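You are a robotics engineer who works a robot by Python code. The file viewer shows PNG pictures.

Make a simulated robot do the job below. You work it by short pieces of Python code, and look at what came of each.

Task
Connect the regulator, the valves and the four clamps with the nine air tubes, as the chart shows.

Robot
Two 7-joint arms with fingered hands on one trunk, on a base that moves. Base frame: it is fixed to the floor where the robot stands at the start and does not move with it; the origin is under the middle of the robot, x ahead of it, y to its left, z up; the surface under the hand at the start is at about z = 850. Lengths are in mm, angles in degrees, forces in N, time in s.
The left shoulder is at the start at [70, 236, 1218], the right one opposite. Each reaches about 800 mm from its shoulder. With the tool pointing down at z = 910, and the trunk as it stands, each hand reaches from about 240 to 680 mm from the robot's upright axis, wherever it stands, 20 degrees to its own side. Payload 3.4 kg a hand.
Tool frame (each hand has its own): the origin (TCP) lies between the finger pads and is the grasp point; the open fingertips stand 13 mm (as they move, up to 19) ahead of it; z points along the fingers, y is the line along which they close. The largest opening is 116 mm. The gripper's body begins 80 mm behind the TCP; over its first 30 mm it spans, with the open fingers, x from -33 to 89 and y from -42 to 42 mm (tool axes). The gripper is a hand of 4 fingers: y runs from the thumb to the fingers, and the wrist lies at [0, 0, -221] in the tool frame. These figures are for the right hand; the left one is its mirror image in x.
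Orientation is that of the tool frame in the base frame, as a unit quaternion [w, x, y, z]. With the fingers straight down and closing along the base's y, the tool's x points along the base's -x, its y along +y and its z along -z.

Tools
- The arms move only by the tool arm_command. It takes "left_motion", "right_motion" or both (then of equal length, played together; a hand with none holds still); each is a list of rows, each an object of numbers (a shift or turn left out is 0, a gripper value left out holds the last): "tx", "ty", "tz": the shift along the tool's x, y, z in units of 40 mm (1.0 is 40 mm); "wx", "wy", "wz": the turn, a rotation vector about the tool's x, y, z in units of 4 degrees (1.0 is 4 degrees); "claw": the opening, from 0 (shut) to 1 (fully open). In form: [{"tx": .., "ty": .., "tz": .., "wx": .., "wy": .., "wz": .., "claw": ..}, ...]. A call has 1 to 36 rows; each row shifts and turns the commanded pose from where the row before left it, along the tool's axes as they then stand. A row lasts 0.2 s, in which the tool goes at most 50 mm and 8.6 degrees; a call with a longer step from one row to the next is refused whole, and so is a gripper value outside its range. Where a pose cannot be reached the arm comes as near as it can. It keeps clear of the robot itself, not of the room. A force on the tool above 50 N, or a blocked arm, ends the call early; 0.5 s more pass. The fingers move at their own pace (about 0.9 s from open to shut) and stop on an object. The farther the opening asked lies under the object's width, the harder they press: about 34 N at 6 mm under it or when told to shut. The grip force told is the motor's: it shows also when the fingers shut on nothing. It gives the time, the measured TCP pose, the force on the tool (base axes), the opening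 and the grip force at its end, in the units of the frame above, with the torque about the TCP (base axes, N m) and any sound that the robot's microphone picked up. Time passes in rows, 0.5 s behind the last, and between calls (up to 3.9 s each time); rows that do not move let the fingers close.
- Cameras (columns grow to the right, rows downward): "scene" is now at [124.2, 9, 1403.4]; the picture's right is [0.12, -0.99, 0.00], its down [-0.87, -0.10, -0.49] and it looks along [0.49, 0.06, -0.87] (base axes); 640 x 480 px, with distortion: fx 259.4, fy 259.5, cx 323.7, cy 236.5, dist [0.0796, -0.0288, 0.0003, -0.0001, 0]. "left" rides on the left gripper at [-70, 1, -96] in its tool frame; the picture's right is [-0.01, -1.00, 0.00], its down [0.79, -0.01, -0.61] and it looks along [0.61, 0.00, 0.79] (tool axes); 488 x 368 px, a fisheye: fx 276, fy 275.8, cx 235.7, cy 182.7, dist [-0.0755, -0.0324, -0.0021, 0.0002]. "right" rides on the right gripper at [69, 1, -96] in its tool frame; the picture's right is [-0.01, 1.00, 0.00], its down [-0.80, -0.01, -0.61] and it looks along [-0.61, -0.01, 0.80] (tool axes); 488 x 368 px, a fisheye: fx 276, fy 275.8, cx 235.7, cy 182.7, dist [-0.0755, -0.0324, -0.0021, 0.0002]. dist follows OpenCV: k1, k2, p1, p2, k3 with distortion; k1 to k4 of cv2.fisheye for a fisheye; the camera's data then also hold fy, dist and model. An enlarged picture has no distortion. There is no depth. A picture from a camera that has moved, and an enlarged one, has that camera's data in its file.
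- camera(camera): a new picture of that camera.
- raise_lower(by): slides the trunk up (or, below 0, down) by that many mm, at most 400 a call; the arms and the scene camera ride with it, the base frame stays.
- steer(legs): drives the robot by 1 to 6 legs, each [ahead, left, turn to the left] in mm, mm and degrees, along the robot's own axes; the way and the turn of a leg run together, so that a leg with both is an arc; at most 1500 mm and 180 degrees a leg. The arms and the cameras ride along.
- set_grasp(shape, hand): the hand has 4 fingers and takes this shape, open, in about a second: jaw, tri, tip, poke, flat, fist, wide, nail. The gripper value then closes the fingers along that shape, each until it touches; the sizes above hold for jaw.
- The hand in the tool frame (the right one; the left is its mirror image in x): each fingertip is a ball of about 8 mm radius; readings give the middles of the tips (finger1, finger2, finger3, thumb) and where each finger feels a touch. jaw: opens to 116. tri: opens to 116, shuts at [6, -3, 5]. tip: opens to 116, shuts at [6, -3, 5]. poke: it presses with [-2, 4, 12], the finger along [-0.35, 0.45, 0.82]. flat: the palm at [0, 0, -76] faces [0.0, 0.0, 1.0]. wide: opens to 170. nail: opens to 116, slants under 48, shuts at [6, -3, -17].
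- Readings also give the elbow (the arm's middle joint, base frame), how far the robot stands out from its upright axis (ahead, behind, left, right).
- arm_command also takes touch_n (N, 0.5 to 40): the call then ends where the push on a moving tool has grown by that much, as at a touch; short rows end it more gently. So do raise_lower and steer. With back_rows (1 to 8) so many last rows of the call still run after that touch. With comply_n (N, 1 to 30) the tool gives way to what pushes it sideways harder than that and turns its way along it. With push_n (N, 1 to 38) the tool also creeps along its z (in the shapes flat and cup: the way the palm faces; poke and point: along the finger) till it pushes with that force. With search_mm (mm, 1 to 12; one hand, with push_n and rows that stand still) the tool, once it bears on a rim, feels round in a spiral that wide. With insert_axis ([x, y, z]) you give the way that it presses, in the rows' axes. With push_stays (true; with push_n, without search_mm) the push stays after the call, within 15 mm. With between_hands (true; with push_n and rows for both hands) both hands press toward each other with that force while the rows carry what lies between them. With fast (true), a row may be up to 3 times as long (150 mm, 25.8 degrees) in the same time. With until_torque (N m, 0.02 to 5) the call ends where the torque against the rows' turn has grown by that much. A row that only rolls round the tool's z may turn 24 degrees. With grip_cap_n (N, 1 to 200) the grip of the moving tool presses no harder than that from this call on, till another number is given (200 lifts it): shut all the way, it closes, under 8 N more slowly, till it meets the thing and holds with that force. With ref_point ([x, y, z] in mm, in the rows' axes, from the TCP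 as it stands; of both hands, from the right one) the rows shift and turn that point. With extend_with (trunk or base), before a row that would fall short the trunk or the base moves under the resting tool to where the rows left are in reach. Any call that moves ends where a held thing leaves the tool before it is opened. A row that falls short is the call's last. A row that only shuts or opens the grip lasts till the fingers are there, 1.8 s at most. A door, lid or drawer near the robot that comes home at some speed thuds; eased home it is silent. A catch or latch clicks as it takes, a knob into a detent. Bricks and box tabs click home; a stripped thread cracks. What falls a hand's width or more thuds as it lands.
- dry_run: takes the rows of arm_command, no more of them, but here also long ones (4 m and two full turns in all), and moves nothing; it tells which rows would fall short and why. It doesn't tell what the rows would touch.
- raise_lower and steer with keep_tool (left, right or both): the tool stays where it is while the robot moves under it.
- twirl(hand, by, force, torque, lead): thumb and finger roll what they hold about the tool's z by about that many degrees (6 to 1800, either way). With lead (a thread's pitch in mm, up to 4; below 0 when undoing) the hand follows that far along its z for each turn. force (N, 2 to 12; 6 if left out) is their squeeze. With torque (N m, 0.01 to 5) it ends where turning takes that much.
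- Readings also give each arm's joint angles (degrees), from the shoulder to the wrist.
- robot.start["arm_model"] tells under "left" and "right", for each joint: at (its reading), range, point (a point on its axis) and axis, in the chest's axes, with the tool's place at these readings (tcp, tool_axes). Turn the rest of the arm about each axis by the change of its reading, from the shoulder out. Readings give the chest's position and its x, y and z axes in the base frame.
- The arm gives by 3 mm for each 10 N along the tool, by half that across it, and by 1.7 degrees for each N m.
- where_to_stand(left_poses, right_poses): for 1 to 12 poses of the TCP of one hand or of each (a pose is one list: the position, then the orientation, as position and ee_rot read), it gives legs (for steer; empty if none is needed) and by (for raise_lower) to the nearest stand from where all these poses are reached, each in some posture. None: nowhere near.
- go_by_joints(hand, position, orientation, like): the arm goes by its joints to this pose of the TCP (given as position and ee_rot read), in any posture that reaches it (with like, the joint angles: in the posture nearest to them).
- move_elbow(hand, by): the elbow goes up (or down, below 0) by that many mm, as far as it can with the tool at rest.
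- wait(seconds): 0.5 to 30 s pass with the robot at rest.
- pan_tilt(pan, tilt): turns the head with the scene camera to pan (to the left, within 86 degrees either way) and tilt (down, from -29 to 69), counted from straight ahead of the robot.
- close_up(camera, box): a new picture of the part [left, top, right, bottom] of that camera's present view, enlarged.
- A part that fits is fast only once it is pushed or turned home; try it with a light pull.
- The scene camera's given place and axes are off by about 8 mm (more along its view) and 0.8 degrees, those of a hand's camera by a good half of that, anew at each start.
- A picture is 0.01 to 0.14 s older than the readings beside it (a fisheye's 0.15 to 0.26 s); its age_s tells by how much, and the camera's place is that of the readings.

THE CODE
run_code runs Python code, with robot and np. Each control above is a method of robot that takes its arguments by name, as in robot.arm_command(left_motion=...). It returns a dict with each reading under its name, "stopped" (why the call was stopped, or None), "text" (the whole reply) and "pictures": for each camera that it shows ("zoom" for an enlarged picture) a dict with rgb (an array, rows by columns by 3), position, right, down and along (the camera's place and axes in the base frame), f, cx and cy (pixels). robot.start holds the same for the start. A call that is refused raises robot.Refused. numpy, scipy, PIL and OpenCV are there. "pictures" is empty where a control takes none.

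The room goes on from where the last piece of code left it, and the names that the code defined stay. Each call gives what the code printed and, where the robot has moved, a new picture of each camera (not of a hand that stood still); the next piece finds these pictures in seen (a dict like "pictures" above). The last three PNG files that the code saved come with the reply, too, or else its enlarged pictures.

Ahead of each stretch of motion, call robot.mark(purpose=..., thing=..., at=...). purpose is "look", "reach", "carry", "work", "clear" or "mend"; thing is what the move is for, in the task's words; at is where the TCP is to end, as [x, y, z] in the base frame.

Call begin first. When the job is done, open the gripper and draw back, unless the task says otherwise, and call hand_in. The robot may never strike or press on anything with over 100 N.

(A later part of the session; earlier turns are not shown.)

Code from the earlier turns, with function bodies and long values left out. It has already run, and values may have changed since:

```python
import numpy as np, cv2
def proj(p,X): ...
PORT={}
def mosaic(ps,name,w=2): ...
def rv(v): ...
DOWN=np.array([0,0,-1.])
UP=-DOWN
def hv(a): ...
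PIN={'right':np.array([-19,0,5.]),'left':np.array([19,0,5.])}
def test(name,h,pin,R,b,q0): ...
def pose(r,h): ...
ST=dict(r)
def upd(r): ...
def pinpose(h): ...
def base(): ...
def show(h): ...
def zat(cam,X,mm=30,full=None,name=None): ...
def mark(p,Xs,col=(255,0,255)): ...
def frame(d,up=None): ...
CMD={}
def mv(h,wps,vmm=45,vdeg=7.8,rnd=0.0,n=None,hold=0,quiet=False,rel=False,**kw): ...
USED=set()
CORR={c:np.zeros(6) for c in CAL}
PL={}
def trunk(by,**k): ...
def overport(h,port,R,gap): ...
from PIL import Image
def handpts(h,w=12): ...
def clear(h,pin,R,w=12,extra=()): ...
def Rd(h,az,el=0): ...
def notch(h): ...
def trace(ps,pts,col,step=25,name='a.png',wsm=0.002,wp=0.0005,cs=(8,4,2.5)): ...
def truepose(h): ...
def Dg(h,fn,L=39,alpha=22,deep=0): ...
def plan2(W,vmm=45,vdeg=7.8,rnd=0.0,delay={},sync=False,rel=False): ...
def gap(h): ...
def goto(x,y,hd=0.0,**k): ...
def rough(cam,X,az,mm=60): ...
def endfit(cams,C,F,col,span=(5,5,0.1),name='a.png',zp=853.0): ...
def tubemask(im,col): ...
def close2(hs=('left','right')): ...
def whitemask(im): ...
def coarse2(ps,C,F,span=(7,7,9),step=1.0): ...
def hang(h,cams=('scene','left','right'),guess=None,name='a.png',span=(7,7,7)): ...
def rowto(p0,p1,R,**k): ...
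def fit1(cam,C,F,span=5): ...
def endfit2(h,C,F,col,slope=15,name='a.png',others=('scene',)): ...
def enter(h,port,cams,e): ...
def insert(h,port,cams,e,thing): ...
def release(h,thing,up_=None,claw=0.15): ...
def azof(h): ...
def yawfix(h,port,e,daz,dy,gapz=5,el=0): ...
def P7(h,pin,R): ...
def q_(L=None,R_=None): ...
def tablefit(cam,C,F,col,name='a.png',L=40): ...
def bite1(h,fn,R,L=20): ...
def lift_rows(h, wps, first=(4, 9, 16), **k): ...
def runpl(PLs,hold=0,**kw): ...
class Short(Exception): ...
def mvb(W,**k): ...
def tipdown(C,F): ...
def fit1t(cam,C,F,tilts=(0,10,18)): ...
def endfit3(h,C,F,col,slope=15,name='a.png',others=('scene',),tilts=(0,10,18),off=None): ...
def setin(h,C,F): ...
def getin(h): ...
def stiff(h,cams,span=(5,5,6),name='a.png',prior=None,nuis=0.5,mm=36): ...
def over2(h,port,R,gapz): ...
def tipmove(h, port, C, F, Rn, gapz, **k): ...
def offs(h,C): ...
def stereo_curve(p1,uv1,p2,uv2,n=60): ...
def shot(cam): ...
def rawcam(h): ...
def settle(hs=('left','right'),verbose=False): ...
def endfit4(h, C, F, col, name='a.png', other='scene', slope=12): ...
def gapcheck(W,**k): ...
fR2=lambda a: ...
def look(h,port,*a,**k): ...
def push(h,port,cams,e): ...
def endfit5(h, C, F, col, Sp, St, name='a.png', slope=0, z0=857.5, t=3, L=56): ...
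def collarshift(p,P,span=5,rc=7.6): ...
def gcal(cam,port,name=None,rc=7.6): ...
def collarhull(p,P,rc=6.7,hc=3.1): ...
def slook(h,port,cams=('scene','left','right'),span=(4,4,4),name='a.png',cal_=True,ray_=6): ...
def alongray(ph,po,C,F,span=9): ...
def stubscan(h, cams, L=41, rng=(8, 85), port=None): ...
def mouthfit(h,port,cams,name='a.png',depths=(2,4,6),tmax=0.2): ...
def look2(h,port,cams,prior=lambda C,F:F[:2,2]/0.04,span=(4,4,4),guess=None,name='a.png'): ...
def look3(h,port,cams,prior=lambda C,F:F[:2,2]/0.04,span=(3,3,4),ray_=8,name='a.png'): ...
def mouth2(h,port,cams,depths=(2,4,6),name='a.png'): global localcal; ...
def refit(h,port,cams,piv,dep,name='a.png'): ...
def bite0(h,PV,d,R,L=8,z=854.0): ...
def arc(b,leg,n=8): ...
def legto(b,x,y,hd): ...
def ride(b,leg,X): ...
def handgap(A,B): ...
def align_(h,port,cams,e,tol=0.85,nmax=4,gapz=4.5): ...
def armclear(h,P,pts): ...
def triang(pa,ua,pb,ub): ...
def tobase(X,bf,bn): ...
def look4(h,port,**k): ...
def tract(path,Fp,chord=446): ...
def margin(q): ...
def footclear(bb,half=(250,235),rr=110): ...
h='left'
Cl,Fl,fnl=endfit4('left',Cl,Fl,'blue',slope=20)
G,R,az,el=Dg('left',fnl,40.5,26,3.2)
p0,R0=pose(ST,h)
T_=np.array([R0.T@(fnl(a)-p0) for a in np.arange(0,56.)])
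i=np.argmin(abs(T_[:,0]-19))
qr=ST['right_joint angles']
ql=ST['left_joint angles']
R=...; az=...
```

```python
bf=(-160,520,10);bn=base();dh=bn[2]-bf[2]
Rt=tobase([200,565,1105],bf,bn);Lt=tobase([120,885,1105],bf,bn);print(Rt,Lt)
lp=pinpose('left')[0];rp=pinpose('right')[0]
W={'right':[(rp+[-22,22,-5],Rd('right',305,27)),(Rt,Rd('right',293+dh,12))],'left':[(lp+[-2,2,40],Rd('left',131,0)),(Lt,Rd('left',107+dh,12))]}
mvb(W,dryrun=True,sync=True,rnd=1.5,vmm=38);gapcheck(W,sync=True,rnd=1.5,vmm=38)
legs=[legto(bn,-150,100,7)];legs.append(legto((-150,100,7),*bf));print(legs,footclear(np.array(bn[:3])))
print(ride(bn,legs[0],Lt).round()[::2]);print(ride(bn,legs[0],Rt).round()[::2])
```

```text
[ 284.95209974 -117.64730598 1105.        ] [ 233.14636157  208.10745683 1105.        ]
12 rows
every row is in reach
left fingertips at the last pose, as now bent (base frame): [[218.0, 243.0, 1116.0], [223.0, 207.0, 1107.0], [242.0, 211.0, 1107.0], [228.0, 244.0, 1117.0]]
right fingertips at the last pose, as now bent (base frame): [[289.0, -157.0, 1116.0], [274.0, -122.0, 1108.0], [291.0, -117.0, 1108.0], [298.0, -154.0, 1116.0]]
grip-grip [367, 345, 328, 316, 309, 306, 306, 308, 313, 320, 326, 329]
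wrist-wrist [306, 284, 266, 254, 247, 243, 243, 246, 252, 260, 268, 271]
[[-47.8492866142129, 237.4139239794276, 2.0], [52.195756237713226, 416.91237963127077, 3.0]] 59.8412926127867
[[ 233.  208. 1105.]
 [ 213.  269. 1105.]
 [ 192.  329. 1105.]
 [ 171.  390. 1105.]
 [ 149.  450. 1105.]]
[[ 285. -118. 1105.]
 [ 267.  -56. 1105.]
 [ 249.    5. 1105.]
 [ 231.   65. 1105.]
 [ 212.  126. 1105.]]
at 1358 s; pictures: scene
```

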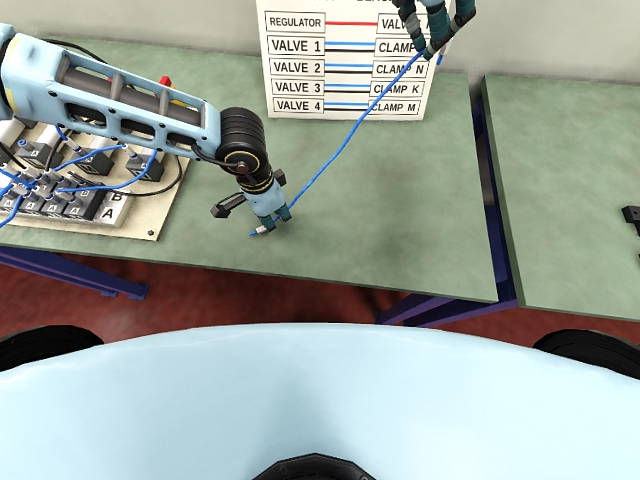

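```python
robot.mark(purpose='carry',thing='last blue air tube to clamp L port A',at=[385,580,1000])
r=mvb(W,sync=True,rnd=1.5,vmm=38)
if gap('left')>15.5 and gap('right')>15.5:
    Sa=shot('scene')
    r=upd(robot.steer(legs=legs));settle()
    for k in CMD: CMD[k]=pose(ST,k)
    print(base(),gap('left'),gap('right'),r.get('heard'));show('left');show('right')
```

```text
right pinch [ 281.5 -119.9 1104.5] z [ 0.066 -0.197 -0.978] F [-0.4, -0.8, -0.3] w 0.0 gf 11.9 q [122.2, 18.6, -96.5, 106.3, 116.4, -97.2, -108.3] elbow [245.2, -394.5, 1340.9]
  err [-3.4 -2.3 -0.5] gap 18.5
left pinch [ 232.7  209.7 1104. ] z [-0.05   0.204 -0.978] F [-0.3, -0.3, -0.6] w 0.0 gf 12.0 q [146.0, 74.5, -122.2, 127.8, -72.4, 109.7, 56.4] elbow [11.4, 376.0, 1276.5]
  err [-0.4  1.5 -1. ] gap 18.8
(-162.4, 523.7, 9.3, 1201.8) 18.8 18.5 None
left pinch [ 127.3  880.8 1102.5] z [-0.064  0.199 -0.978] F [-0.3, -0.4, 0.2] w 0.0 gf 12.2 q [146.0, 74.6, -122.2, 127.8, -72.4, 109.7, 56.4] elbow [-105.6, 1028.1, 1272.0]
right pinch [ 202.8  556.7 1104.4] z [ 0.081 -0.192 -0.978] F [0.4, -0.8, -0.6] w 0.0 gf 12.3 q [122.2, 18.5, -96.6, 106.2, 116.4, -97.2, -108.3] elbow [183.9, 277.2, 1344.1]
at 1386 s; pictures: scene, right, left
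```

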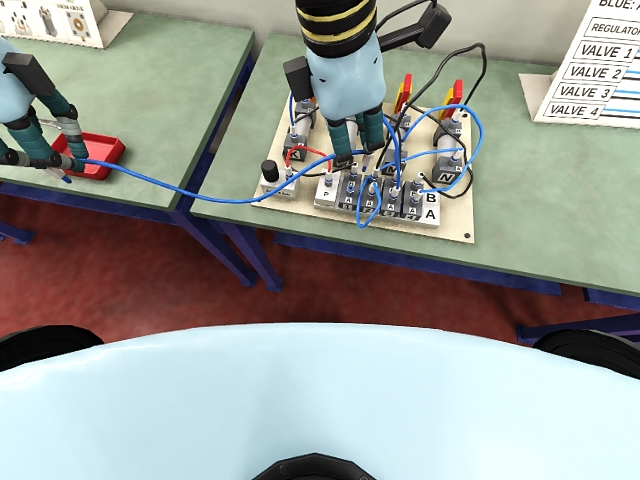

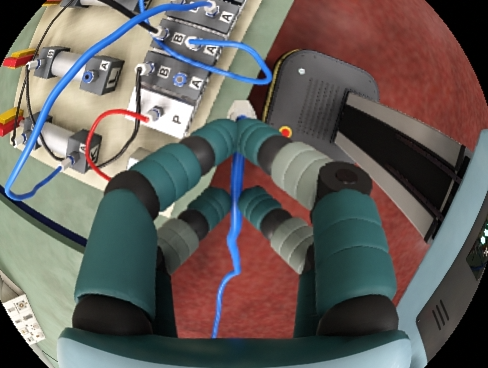

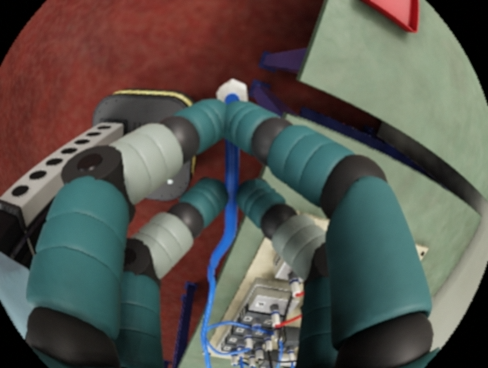

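```python
for k in CORR: CORR[k]=np.zeros(6)
ps=shot('scene');pr=shot('right');bn=base();bo=(-166.7,574.9,0.5,1202.9)
po=dict(ps);Rz=rv([0,0,np.radians(bo[2]-bn[2])]);po['position']=tobase(ps['position'],bn,bo)+[0,0,bo[3]-bn[3]]
for k in('right','down','along'): po[k]=Rz@np.array(ps[k])
print(proj(po,PORT['LA']),proj(po,PORT['1A']))
A_=np.array([(274,128),(272,100),(280,75),(295,68),(320,77),(350,92),(375,115),(386,145),(387,170)],float)
B_=np.array([(208,7),(160,10),(120,28),(85,55),(55,95),(30,140),(14,175),(8,192),(20,197),(45,180),(68,160)],float)
t=np.linspace(0,len(B_)-1,200);Bf=np.c_[np.interp(t,range(len(B_)),B_[:,0]),np.interp(t,range(len(B_)),B_[:,1])]
ARC2=[]
for a in A_:
    c=[triang(po,a,pr,b_) for b_ in Bf];c=[q for q in c if 930<q[0][2]<1250];X,e=min(c,key=lambda q:q[1]);print(a,X.round(),round(e,1));ARC2.append(X)
g=stubscan('right',('scene','right'),rng=(0,70));C,F=hang('right',('scene','right'),guess=g,span=(5,5,5));print(offs('right',C),ST['right_fingertips'])
```

```text
[330.58823429 139.96835702] [343.13727754 184.704646  ]
[274. 128.] [407. 686. 948.] 0.1
[272. 100.] [ 402.  677. 1021.] 0.1
[280.  75.] [ 404.  654. 1068.] 0.0
[295.  68.] [ 368.  622. 1104.] 1.2
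[320.  77.] [ 339.  582. 1112.] 0.0
[350.  92.] [ 317.  536. 1105.] 0.2
[375. 115.] [ 300.  494. 1079.] 0.1
[386. 145.] [ 280.  468. 1036.] 0.1
[387. 170.] [278. 452. 973.] 0.1
stub angle 18.0 score 0.92
plug [ 213.98  518.7  1090.29] d [ 0.005  0.001 -1.   ] az 7.2 pts [94, 44] inl 0.97 nuis [[0.6, 0.2], [-0.3, 0.6]]
pivot in hand [20.1  4.2 18.4]
[1.26610501 4.37588519] [[19.3, 6.5, 5.4], [-19.3, 9.2, 5.2], [-18.9, -9.3, 6.0], [19.3, -3.9, 5.0]]
at 1390 s; pictures: a.png
```

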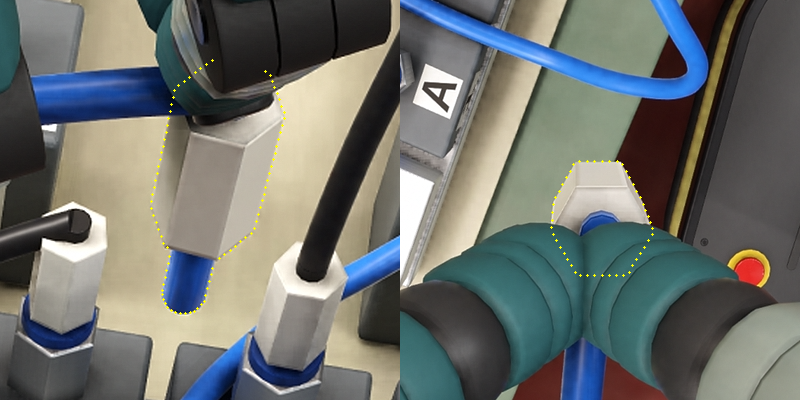

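```python
h='right';print(PORT['P'],PORT['1B'],PORT['R'])
settle()
for k in CMD: CMD[k]=pose(ST,k)
R=Rd(h,268,-10);X=overport(h,'1A',R,12);print(X,clear(h,X-[0,0,34],R,extra=('1A',)))
for az in(255,262,268,275,285):
    R_=Rd(h,az,-10);X_=overport(h,'1A',R_,12);cam=X_-R_@PIN[h]+R_@np.array([80,0,-96.]);A=np.array(ARC2);t=np.linspace(0,8,80);Af=np.array([np.interp(t,range(9),A[:,k]) for k in range(3)]).T
    print(az,np.round(clear(h,X_-[0,0,34],R_,extra=('1A',)),1),'cam',cam.round(),[np.linalg.norm(Af-cam+[0,0,dz],axis=1).min().round() for dz in(0,34)])
```

```text
[292.22959891 582.5080987  926.41793532] [317.96244045 531.9698756  926.3503353 ] [289.27806815 667.37820488 926.38875123]
[281.5349795  569.69672556 997.03437175] (np.float64(3.843871710719114), np.float64(92.8749720071562))
255 [ 7.4 92.9] cam [ 260.  456. 1083.] [np.float64(47.0), np.float64(27.0)]
262 [ 5.6 92.9] cam [ 269.  454. 1083.] [np.float64(43.0), np.float64(22.0)]
268 [ 3.8 92.9] cam [ 277.  454. 1083.] [np.float64(39.0), np.float64(19.0)]
275 [ 3.  92.9] cam [ 287.  455. 1083.] [np.float64(36.0), np.float64(19.0)]
285 [ 3.2 92.9] cam [ 301.  458. 1083.] [np.float64(34.0), np.float64(23.0)]
at 1392 s; pictures: none, as the robot has not moved
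```

```python
R=Rd(h,258,-12);X=overport(h,'1A',R,11)
W={'right':[(X+[-35,0,50],Rd(h,265,-6)),(X+[0,0,12],R),(X,R)],'left':[(np.array([262,915,1050.]),Rd('left',92,15))]}
robot.mark(purpose='carry',thing='last blue air tube to valve 1 port A',at=(X-R@PIN[h]).tolist())
gapcheck(W,sync=True,vmm=30,rnd=0.7)
r=mvb(W,sync=True,vmm=30,rnd=0.7,hold=3)
g=stubscan(h,('scene','right'),rng=(0,60),port='1A');C,F,e=look(h,'1A',('scene','right'),guess=g);print(offs(h,C))
```

```text
grip-grip [331, 332, 333, 335, 337, 341, 346, 350, 352]
wrist-wrist [280, 294, 308, 322, 337, 351, 364, 372, 375]
right pinch [286.  566.  995.4] z [ 0.046  0.203 -0.978] F [0.0, 0.1, -0.6] w 0.0 gf 12.0 q [107.2, 34.4, -105.8, 110.1, 100.2, -67.7, -85.6] elbow [199.9, 207.6, 1266.8]
  err [-1.8 -1.6 -1.9] gap 18.5
left pinch [ 263.5  916.4 1048.7] z [-0.008  0.261 -0.965] F [-0.3, 0.6, -0.5] w 0.0 gf 12.1 q [128.4, 55.2, -125.1, 101.3, -83.0, 91.8, 31.8] elbow [-18.1, 999.3, 1301.5]
  err [ 1.5  1.4 -1.3] gap 18.8
stub angle 24.0 score 0.71
plug [274.48 532.32 966.71] d [-0.004  0.    -1.   ] az 176.9 pts [118, 88] inl 0.97 nuis [[0.0, 0.0], [-0.0, 0.0]]
tip-port [-1.69 -0.66 11.72] pivot in hand [18.6  4.6 16.5] notch [19.3  1.3  5.2]
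[ 2.58842643 -3.66122206]
at 1398 s; pictures: scene, right, left, a.png
```

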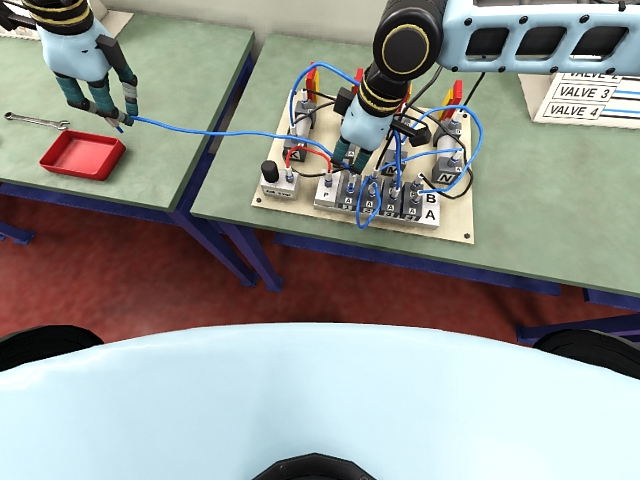

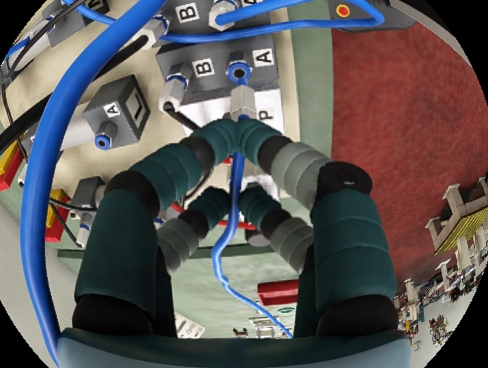

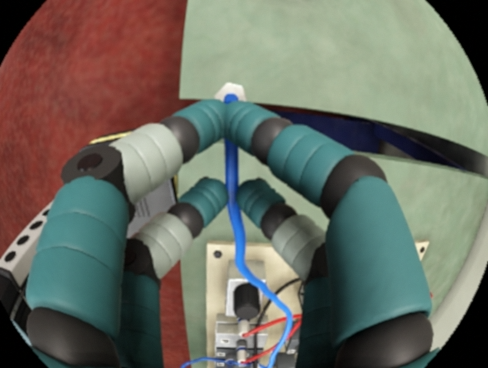

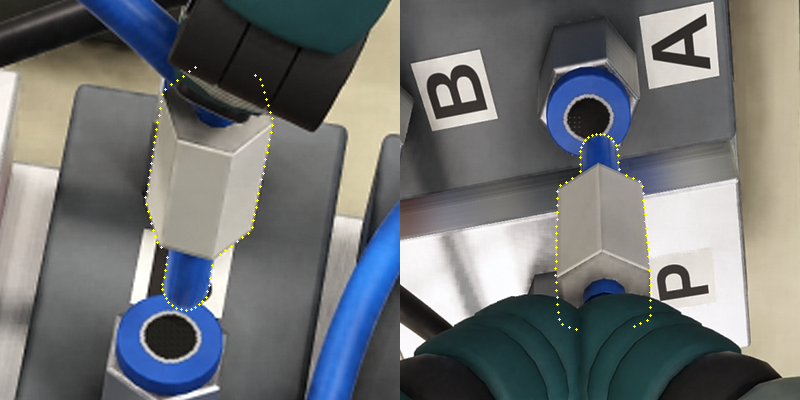

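```python
robot.mark(purpose='work',thing='last blue air tube into valve 1 port A',at=(pose(ST,h)[0]-[0,0,32]).tolist())
R=Rd(h,258,-7)@rv([np.radians(9),0,0]);X=overport(h,'1A',R,5.5)
r=mvb({h:[(X,R)]},rel=True,hold=3,vdeg=5)
C,F,e=look4(h,'1A',span=(3,3,3));print(offs(h,C))
```

```text
right pinch [287.3 569.2 986.9] z [ 0.174  0.089 -0.981] F [-0.8, -0.1, -0.4] w 0.0 gf 11.9 q [111.1, 28.2, -109.6, 112.0, 93.7, -69.6, -76.5] elbow [201.9, 236.6, 1285.8]
  err [ 0.5  1.3 -0.3] gap 18.5
scene no collars
right collar shift px [-8.  5.] score 0.61 [ 0.7 -0.3 -0.2  0.6  1.   0.3]
plug [276.05 532.94 960.58] d [ 0.004  0.002 -1.   ] az 28.7 pts [92, 81] inl 0.96 nuis [[0.2, 0.2], [-0.1, 0.2]]
tip-port [0.1  0.   5.58] pivot in hand [20.6  5.1 16.3] notch [19.3  1.3  5.2]
[ 1.9893244  -0.64069255]
at 1401 s; pictures: scene, right, a.png
```

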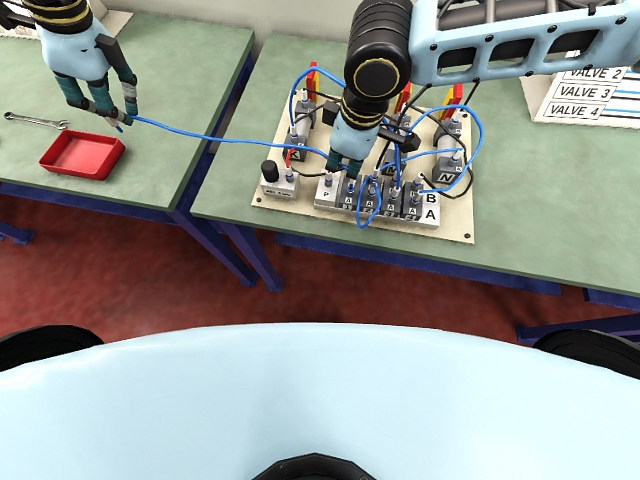

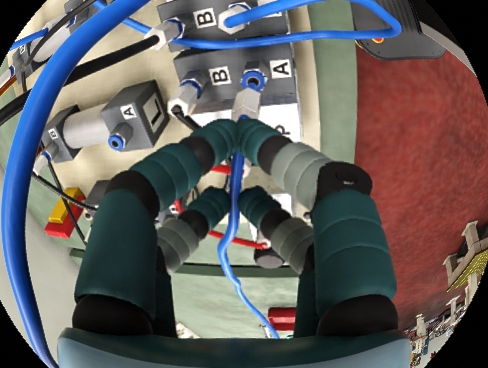

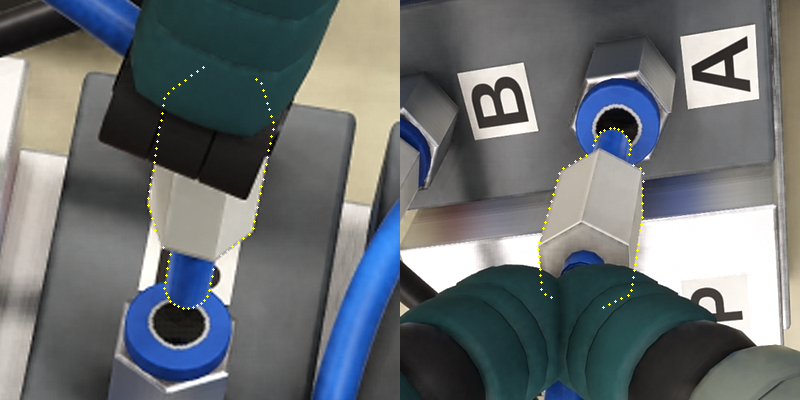

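```python
def look5(h,port,**k):
    settle((h,));gcal('scene',port,rc=7.6);gcal(h,port,rc=6.7)
    return look(h,port,('scene',h),cal_=False,**k)
C,F,e=look5(h,'1A',span=(2,2,2));print(offs(h,C))
th=np.linspace(0,2*np.pi,16);ring=PORT['1A']+3.7*np.c_[np.cos(th),np.sin(th),0*th]
mosaic([cv2.resize(mark(q,np.vstack([ring,PORT['1A']])),(488,488)) for q in(zat('scene',PORT['1A'],18),zat(h,PORT['1A'],18))],'b.png',2)
```

```text
scene collar shift px [-1.  3.] score 0.53 [ 0.  -0.1 -0.   0.5  0.2 -0. ]
right collar shift px [-8.  5.] score 0.62 [ 0.7 -0.3 -0.2  0.6  1.   0.3]
plug [276.07 532.91 960.88] d [ 0.003  0.    -1.   ] az 2.6 pts [93, 79] inl 0.97 nuis [[0.1, 0.1], [-0.0, 0.1]]
tip-port [ 0.12 -0.07  5.88] pivot in hand [20.5  5.1 16. ] notch [19.3  1.3  5.2]
[ 1.96063087 -0.61703175]
at 1406 s; pictures: a.png, b.png
```

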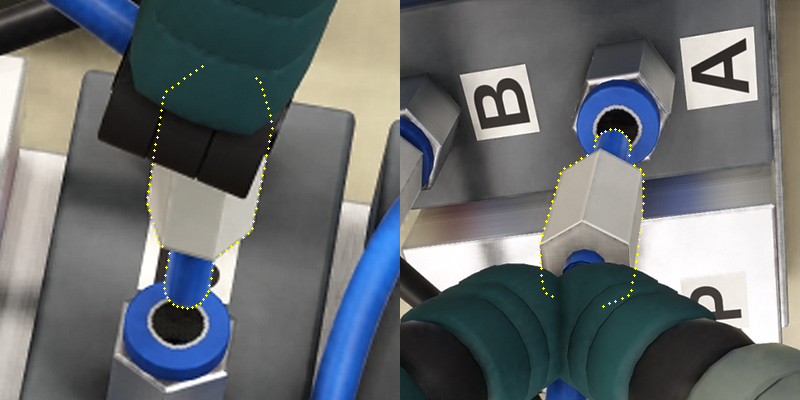

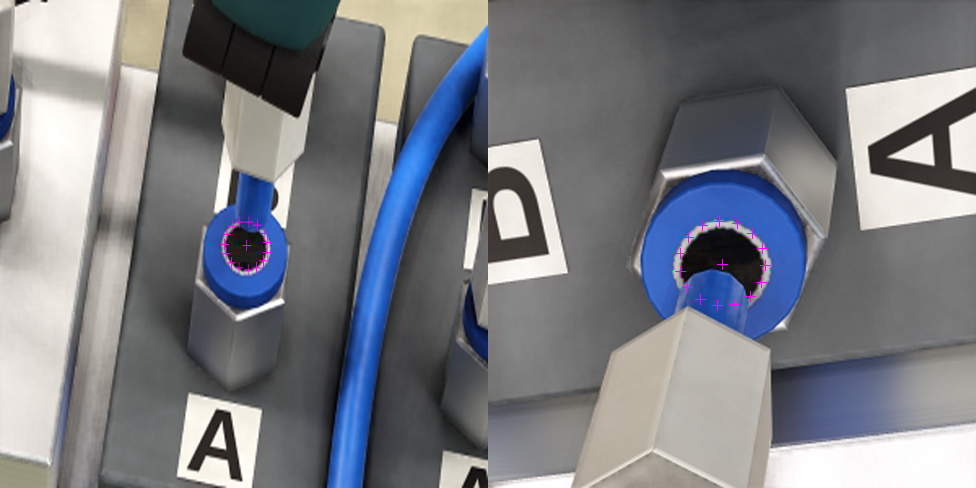

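```python
r=trunk(-(e[2]+5.5),touch_n=8);print(r[h+'_ft_force'])
C,F,e=mouthfit(h,'1A',('scene','right'));print(offs(h,C-14*F[:,2]),ST['right_fingertips'])
```

```text
[-0.5, -0.2, 0.0]
scene no collars
plug [276.43 532.97 951.09] d [ 0.006  0.01  -1.   ] az 61.6 pts [85, 74] inl 0.85 nuis [[0.1, 0.2], [-0.2, 0.2]]
tip-port [ 0.53  0.27 -3.9 ] pivot-port [ 0.3 -0.2 38.7] pivot in hand [20.4  4.2 15.4] notch [19.3  1.3  5.2]
[ 1.24871023 -0.48920033] [[19.3, 6.5, 5.4], [-19.3, 9.2, 5.2], [-18.9, -9.3, 6.0], [19.3, -3.9, 5.0]]
at 1410 s; pictures: scene, right, left, a.png
```

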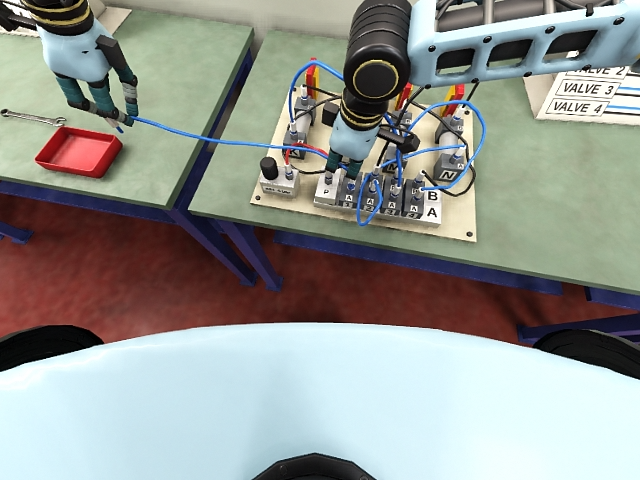

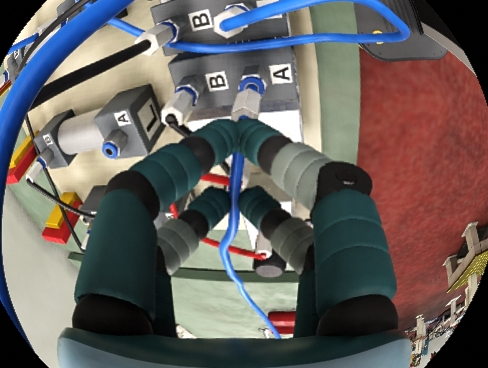

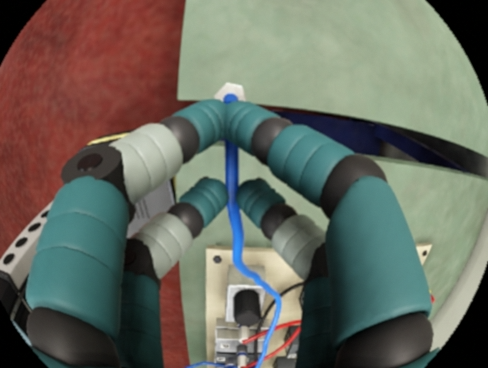

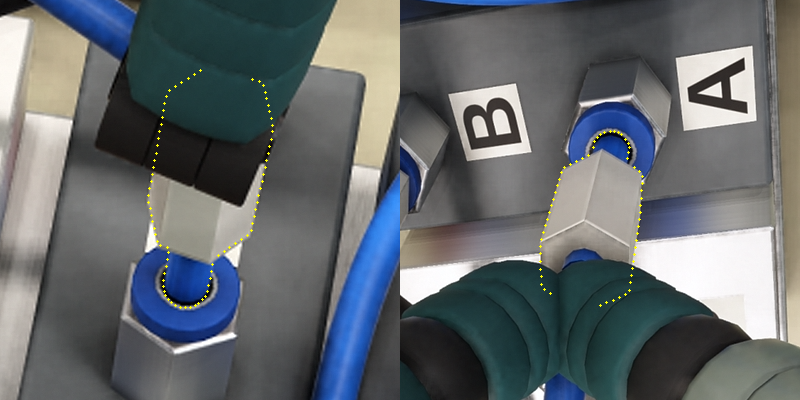

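```python
s,e=push(h,'1A',('scene','right'),e)
```

```text
pushed 23.5 heard snap [-1.0, 1.8, 18.0] [[19.0, 3.8, 5.2], [-19.3, 9.2, 5.2], [-18.9, -9.3, 6.0], [18.3, -5.2, 5.4]]
scene no collars
plug [277.51 532.87 937.97] d [-0.001  0.038 -0.999] az 91.6 pts [38, 62] inl 0.89 nuis [[-0.1, -0.0], [-0.1, -0.0]]
tip-port [  1.43   0.96 -17.01] pivot in hand [19.3  2.4 11.8] notch [18.6 -0.7  5.3]
at 1414 s; pictures: scene, right, left, c.png
```

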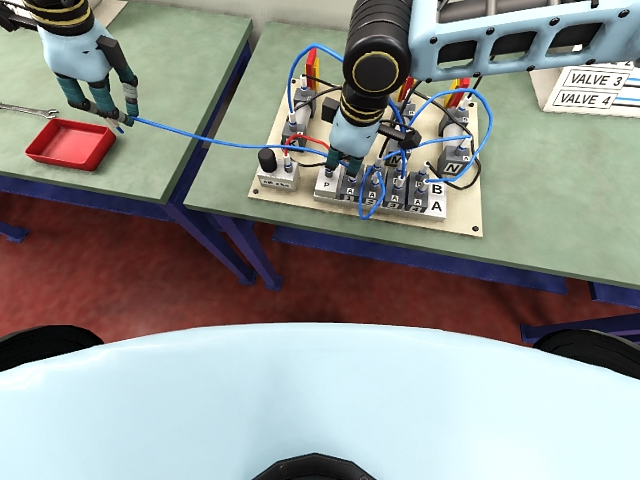

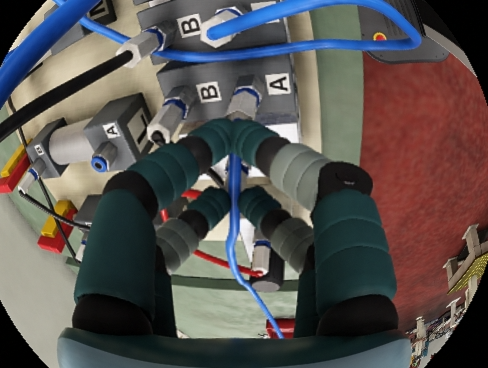

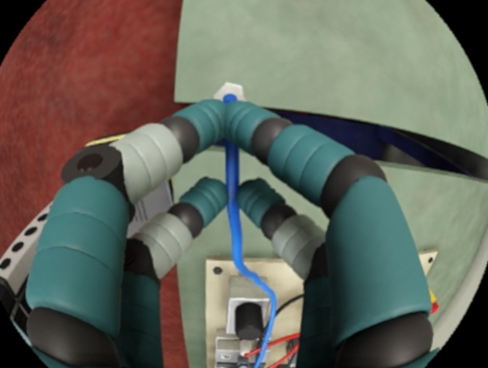

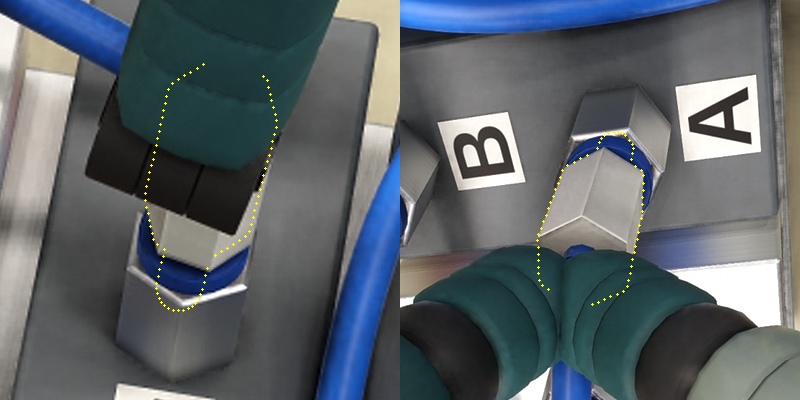

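```python
USED.add('1A');release(h,'last blue air tube at valve 1 port A',up_=1212-base()[3]);settle()
for k in CMD: CMD[k]=pose(ST,k)
for k in CORR: CORR[k]=np.zeros(6)
h='left';g=stubscan(h,('scene','left'),rng=(0,70));C,F=hang(h,('scene','left'),guess=g,span=(5,5,5));print(offs(h,C),ST['left_fingertips']);show('left');show('right')
```

```text
stub angle 24.0 score 0.91
plug [ 261.35  957.43 1040.86] d [-0.005 -0.023 -1.   ] az -101.4 pts [99, 41] inl 0.93 nuis [[-0.3, 0.3], [0.3, 0.3]]
pivot in hand [-21.    0.4  19.6]
[-1.69021733 -5.82447729] [[-18.9, 7.4, 6.1], [19.0, 9.1, 6.2], [19.7, -9.7, 6.7], [-18.1, -2.6, 5.4]]
left pinch [ 263.4  916.4 1054.7] z [-0.009  0.26  -0.965] F [-0.3, 0.1, 0.0] w 0.0 gf 12.0 q [128.6, 55.1, -125.4, 101.2, -82.8, 91.8, 31.7] elbow [-19.6, 999.1, 1303.7]
right pinch [ 288.2  570.  1005.1] z [ 0.17   0.076 -0.983] F [1.9, 0.1, -0.1] w 18.4 gf 0.1 q [112.1, 27.5, -109.0, 111.3, 95.4, -70.9, -77.0] elbow [201.6, 234.9, 1294.1]
at 1418 s; pictures: scene, right, left, a.png
```

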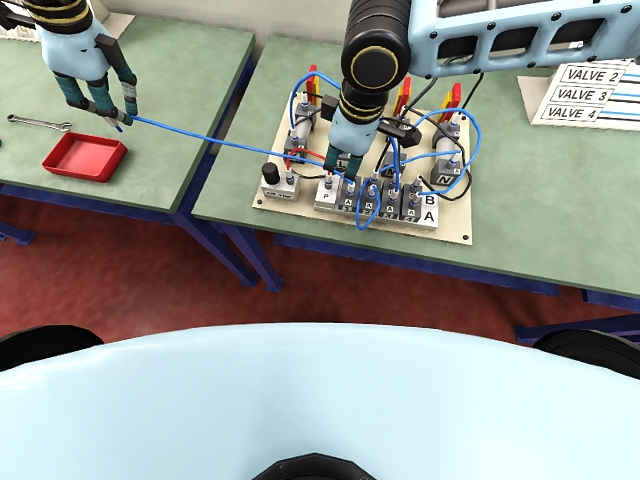

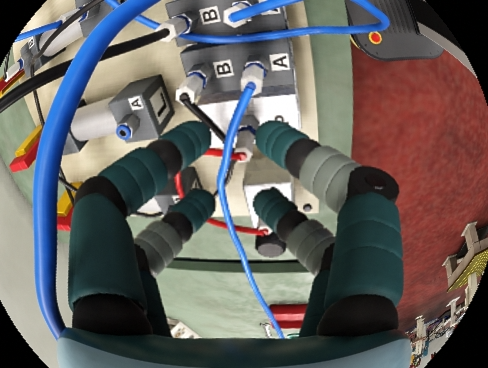

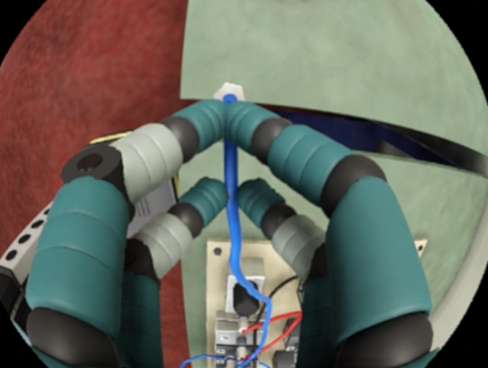

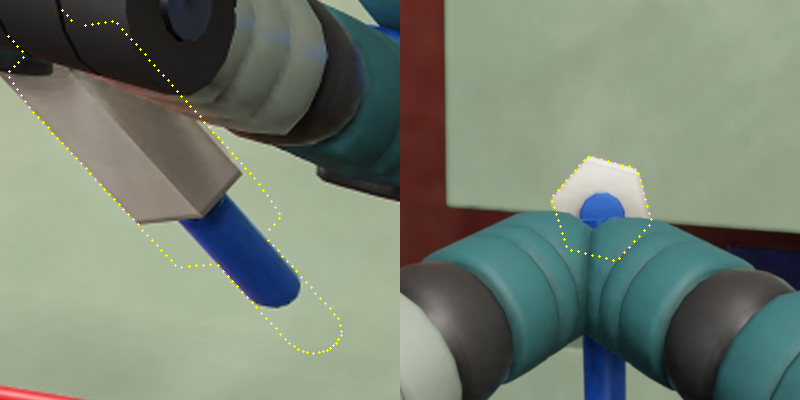

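```python
PL['left']=(np.array([-21.2,1.0,12.8]),frame(DOWN))
R=Rd(h,-108,-10);X=overport(h,'LA',R,13);print(X,clear(h,X-[0,0,34],R,extra=('LA',)))
W={'left':[(np.array([385,860,1050.]),Rd(h,42,10)),(np.array([462,770,1048.]),Rd(h,-22,8)),(np.array([475,672,1042.]),Rd(h,-82,2)),(X+[22,12,30],Rd(h,-105,-7)),(X,R)],
   'right':[(pinpose('right')[0]+[-20,0,22],pinpose('right')[1]),(np.array([205,545,1070.]),Rd('right',255,-3)),(np.array([205,300,1100.]),Rd('right',250,0))]}
mvb(W,dryrun=True,rnd=1.2,vmm=40);gapcheck(W,rnd=1.2,vmm=40)
```

```text
[405.57219702 597.38807138 995.57585744] (np.float64(44.91645770464926), np.float64(91.41645770464925))
29 rows
left hand would fall short: row 17, 18, 19, 20, 21, 22, 23, 24, 25, 26, 27, 28, 29 (row 17: the arm is stretched; short by 7.0 mm and 4.0 degrees; another posture of the arm reaches the last pose; with extend_with the robot looks for a place from which the rows are in reach)
left fingertips at the last pose, as now bent (base frame): [[399.0, 560.0, 994.0], [413.0, 595.0, 1000.0], [395.0, 601.0, 1000.0], [390.0, 564.0, 995.0]]
right fingertips at the last pose, as now bent (base frame): [[174.0, 269.0, 1103.0], [187.0, 305.0, 1102.0], [219.0, 293.0, 1102.0], [206.0, 257.0, 1103.0]]
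grip-grip [347, 347, 357, 377, 402, 430, 459, 486, 512, 537, 555, 558, 552, 546, 540, 533, 524, 515, 506, 496, 487, 477, 466, 451, 432, 411, 391, 378, 373]
wrist-wrist [344, 348, 359, 378, 404, 434, 464, 492, 519, 545, 563, 568, 564, 560, 556, 550, 542, 532, 522, 512, 501, 490, 476, 455, 428, 397, 367, 347, 339]
at 1418 s; pictures: scene
```

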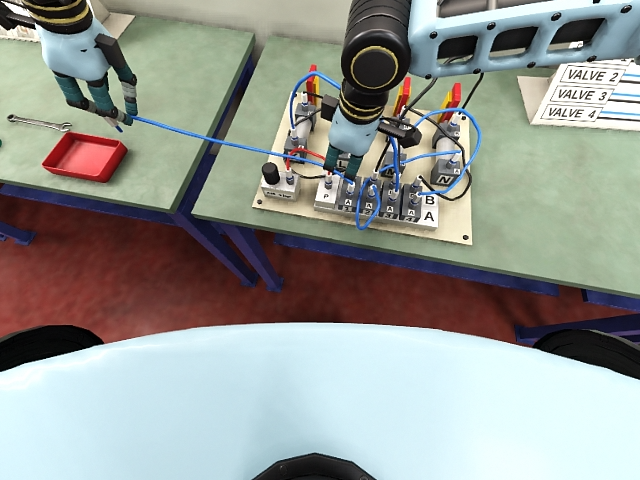

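```python
robot.mark(purpose='clear',thing='last blue air tube at valve 1 port A',at=[200,290,1110])
r=mvb({'right':W['right']},rnd=1.2,vmm=42)
robot.mark(purpose='carry',thing='last blue air tube to clamp L port A',at=(X-R@PIN[h]).tolist())
b=base();leg=legto(b,-85,545,-2);print(ride(b,leg,pinpose('left')[0]).round()[::2],ride(b,leg,pinpose('right')[0]).round()[::2])
r=upd(robot.steer(legs=[leg]));settle()
for k in CMD: CMD[k]=pose(ST,k)
print(base(),gap('left'),r.get('heard'));show('left')
W={'left':[(np.array([445,815,1050.]),Rd(h,35,10)),(np.array([470,755,1048.]),Rd(h,-25,8)),(np.array([475,672,1042.]),Rd(h,-82,2)),(X+[22,12,30],Rd(h,-105,-7)),(X,R)]}
mvb(W,dryrun=True,rnd=1.2,vmm=40)
```

```text
right pinch [ 204.1  298.5 1097.3] z [-0.002  0.003 -1.   ] F [-0.5, -0.3, 1.6] w 18.5 gf 0.1 q [124.0, 86.4, -98.5, 135.7, 110.1, -105.7, -98.9] elbow [33.0, 39.7, 1236.5]
  err [-0.9 -1.5 -2.7] gap 34.1
[[ 262.  917. 1057.]
 [ 300.  902. 1057.]
 [ 337.  886. 1057.]
 [ 373.  867. 1057.]
 [ 409.  847. 1057.]] [[ 204.  298. 1097.]
 [ 211.  287. 1097.]
 [ 218.  276. 1097.]
 [ 225.  264. 1097.]
 [ 230.  252. 1097.]]
(-77.8, 544.1, -2.1, 1213.0) 18.8 None
left pinch [ 409.   847.9 1055.2] z [ 0.042  0.257 -0.965] F [-0.2, 0.4, -0.6] w 0.0 gf 11.8 q [128.3, 55.1, -125.5, 101.2, -83.0, 91.4, 31.8] elbow [151.0, 983.0, 1310.7]
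28 rows
every row is in reach
left fingertips at the last pose, as now bent (base frame): [[400.0, 562.0, 993.0], [414.0, 597.0, 999.0], [396.0, 603.0, 999.0], [391.0, 565.0, 994.0]]
at 1424 s; pictures: scene, right, left
```

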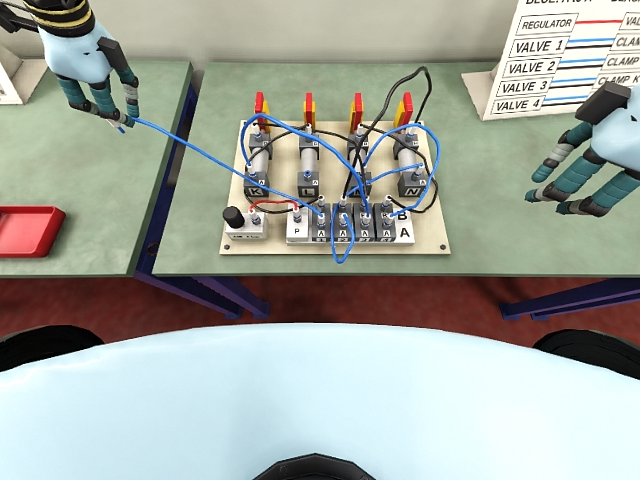

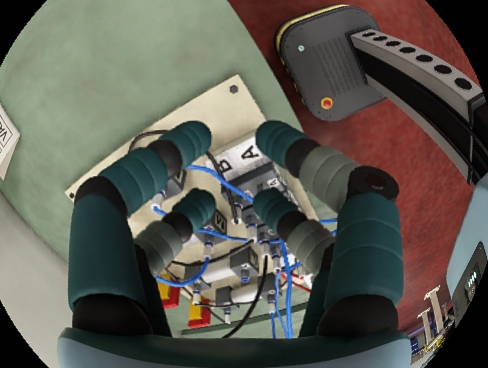

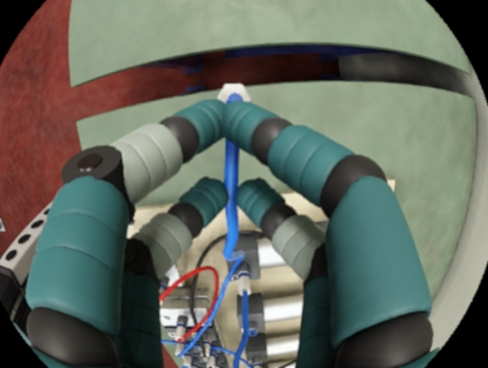

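```python
p=zat('scene',np.array([380,580,1000.]),220);Image.fromarray(mark(p,np.array(ARC2))).save('a.png')
```

```text
at 1424 s; pictures: a.png
```

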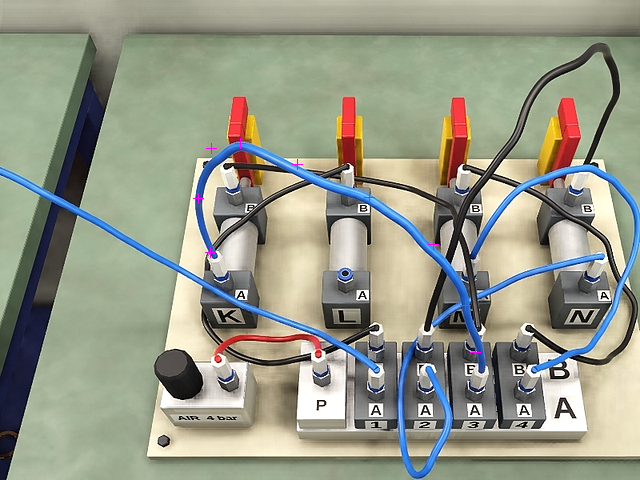

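```python
r=mvb(W,rnd=1.2,vmm=40,hold=2)
g=stubscan(h,('scene','left'),rng=(0,70),port='LA');C,F,e=look5(h,'LA',guess=g);print(offs(h,C),ST['left_fingertips'])
```

```text
left pinch [405.1 600.  995.9] z [ 0.058  0.165 -0.985] F [0.3, 0.3, -0.3] w 0.0 gf 12.1 q [107.3, 15.8, -109.7, 89.4, -79.0, 83.7, -126.3] elbow [259.5, 820.8, 1284.6]
  err [-0.5  2.6  0.3] gap 18.8
stub angle 21.0 score 0.86
scene collar shift px [-2.  3.] score 0.56 [ 0.1 -0.1 -0.   0.5  0.3  0.1]
left collar shift px [-4. -4.] score 0.58 [ 0.4  0.3  0.2 -0.5  0.5  0.2]
plug [392.01 562.99 968.8 ] d [ 0.014  0.003 -1.   ] az 13.3 pts [105, 65] inl 0.98 nuis [[0.1, 0.0], [0.0, 0.0]]
tip-port [-2.1   3.03 10.95] pivot in hand [-21.6  -1.7  14.4] notch [-18.5   2.4   5.8]
[4.18828697 0.12518972] [[-18.9, 7.4, 6.1], [19.0, 9.1, 6.2], [19.7, -9.7, 6.7], [-18.1, -2.6, 5.4]]
at 1431 s; pictures: scene, left, a.png
```

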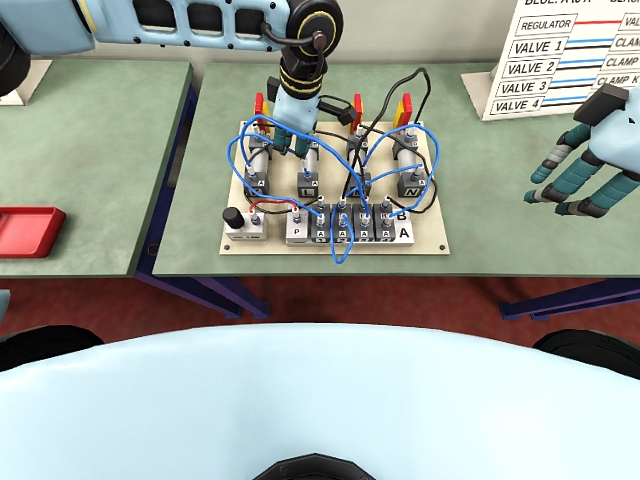

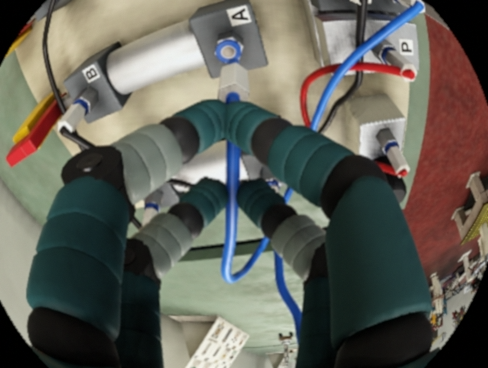

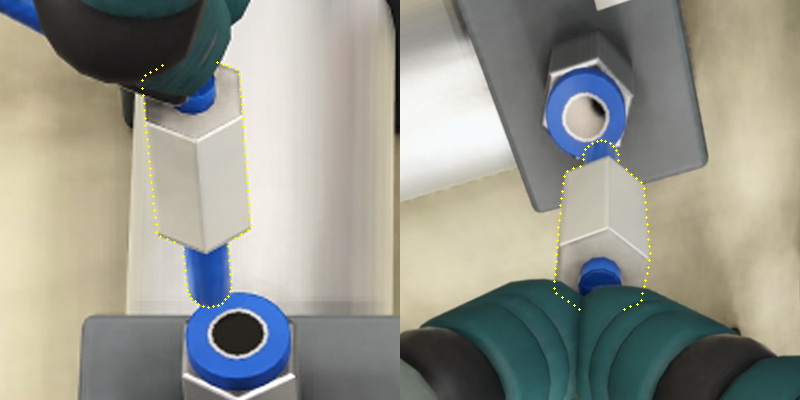

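```python
robot.mark(purpose='work',thing='last blue air tube into clamp L port A',at=(pose(ST,h)[0]-[0,0,30]).tolist())
R=Rd(h,-114,-12)@rv([np.radians(-11),0,0]);print('up in hand',(R.T@UP).round(2));X=overport(h,'LA',R,5.5);print(clear(h,X-[0,0,26],R,extra=('LA',)))
r=mvb({h:[(X,R)]},rel=True,hold=3,vdeg=5)
C,F,e=look5(h,'LA',span=(3,3,3));print(offs(h,C))
```

```text
up in hand [ 0.21  0.19 -0.96]
(np.float64(44.648397172890796), np.float64(91.14839717289078))
left pinch [411.1 596.5 993.8] z [ 0.255  0.112 -0.961] F [0.6, -0.5, 0.5] w 0.0 gf 11.9 q [109.8, 19.3, -111.7, 101.2, -90.3, 76.3, -123.0] elbow [251.5, 833.8, 1296.5]
  err [0.4 1.5 2.5] gap 18.8
scene collar shift px [-1.  2.] score 0.56 [ 0.  -0.1 -0.   0.3  0.2  0.1]
left collar shift px [-8. -6.] score 0.54 [ 0.8  0.5  0.2 -0.7  1.   0.6]
plug [396.43 560.96 964.15] d [-0.    -0.004 -1.   ] az -93.7 pts [103, 62] inl 0.99 nuis [[0.1, 0.1], [-0.0, 0.1]]
tip-port [1.92 0.78 6.3 ] pivot in hand [-20.7  -2.1  15.5] notch [-18.5   2.4   5.8]
[ 2.34804779 -1.00565725]
at 1433 s; pictures: scene, left, a.png
```

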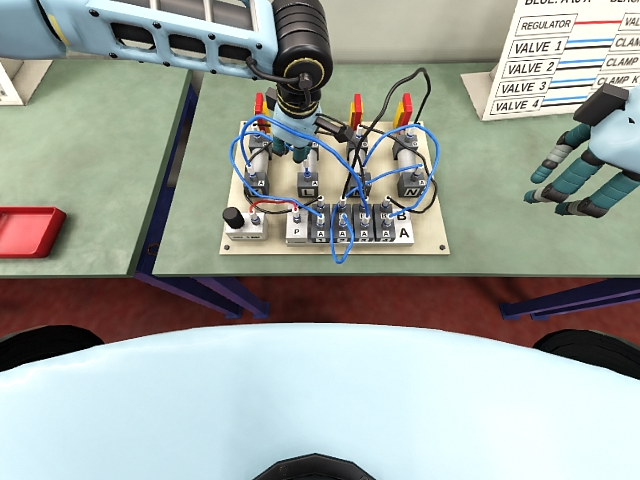

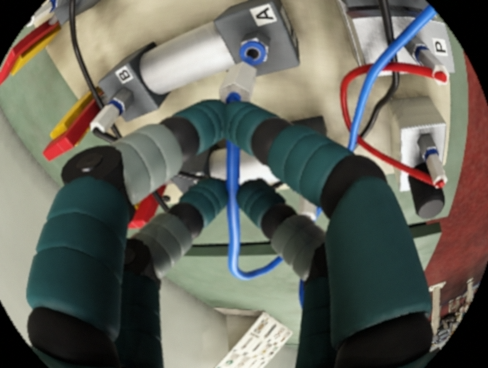

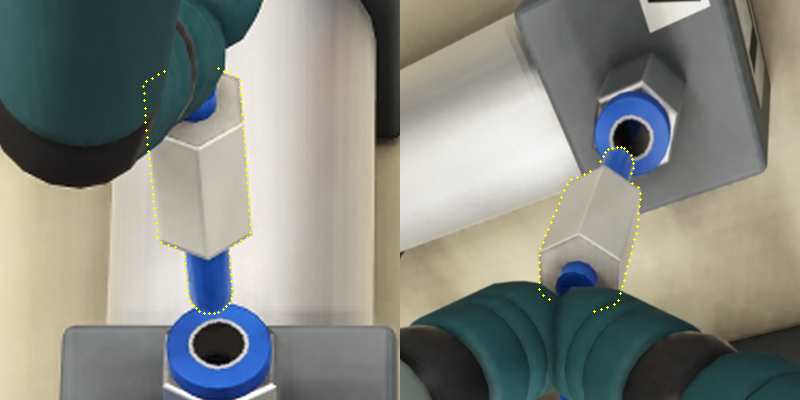

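```python
p_,R=pinpose(h);mv(h,[(p_-[e[0]*0.8,e[1]*0.8,1.5],R)],n=1,hold=2,rel=True,quiet=True)
C,F,e=look5(h,'LA',span=(3,3,3));print(offs(h,C))
```

```text
scene collar shift px [-1.  2.] score 0.57 [ 0.  -0.1 -0.   0.3  0.2  0.1]
left collar shift px [-6. -5.] score 0.56 [ 0.6  0.4  0.2 -0.6  0.7  0.4]
plug [394.54 559.88 961.63] d [ 0.014  0.002 -1.   ] az 8.1 pts [109, 63] inl 0.98 nuis [[0.2, 0.2], [-0.1, 0.3]]
tip-port [ 0.43 -0.12  3.78] pivot in hand [-20.9  -1.8  16.5] notch [-18.5   2.4   5.8]
[ 1.66555015 -0.97072849]
at 1433 s; pictures: scene, a.png
```

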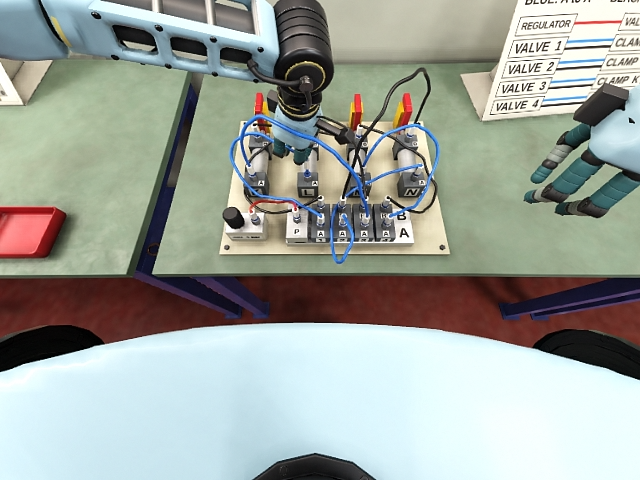

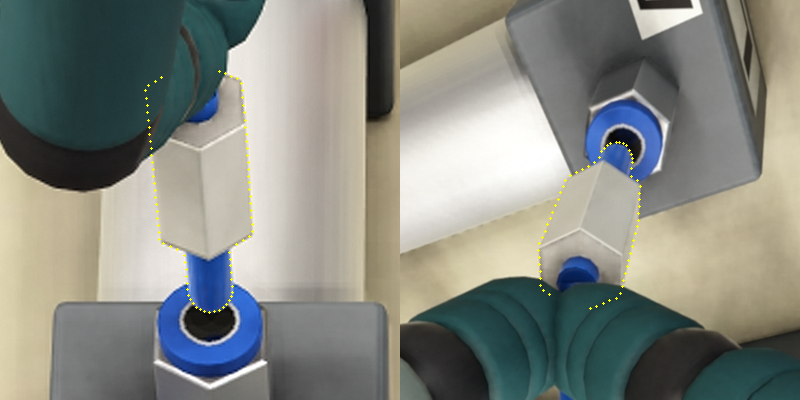

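```python
r=trunk(-(e[2]+5.5),touch_n=8);print(r[h+'_ft_force'])
C,F,e=mouthfit(h,'LA',('scene','left'));print(offs(h,C-14*F[:,2]),ST['left_fingertips'],CORR['left'].round(1),CORR['scene'].round(1))
```

```text
[0.4, 0.1, 1.0]
scene no collars
left no collars
plug [395.08 559.37 952.56] d [-0.007  0.013 -1.   ] az 117.7 pts [112, 62] inl 0.84 nuis [[-0.3, -0.3], [-0.0, -0.4]]
tip-port [ 0.38 -0.3  -5.29] pivot-port [ 0.7 -0.9 37.3] pivot in hand [-20.4  -1.   15.1] notch [-18.5   2.4   5.8]
[ 1.36599798 -0.90830415] [[-18.9, 7.4, 6.1], [19.0, 9.1, 6.2], [19.7, -9.7, 6.7], [-18.1, -2.6, 5.4]] [0. 0. 0. 0. 0. 0.] [0. 0. 0. 0. 0. 0.]
at 1435 s; pictures: scene, right, left, a.png
```

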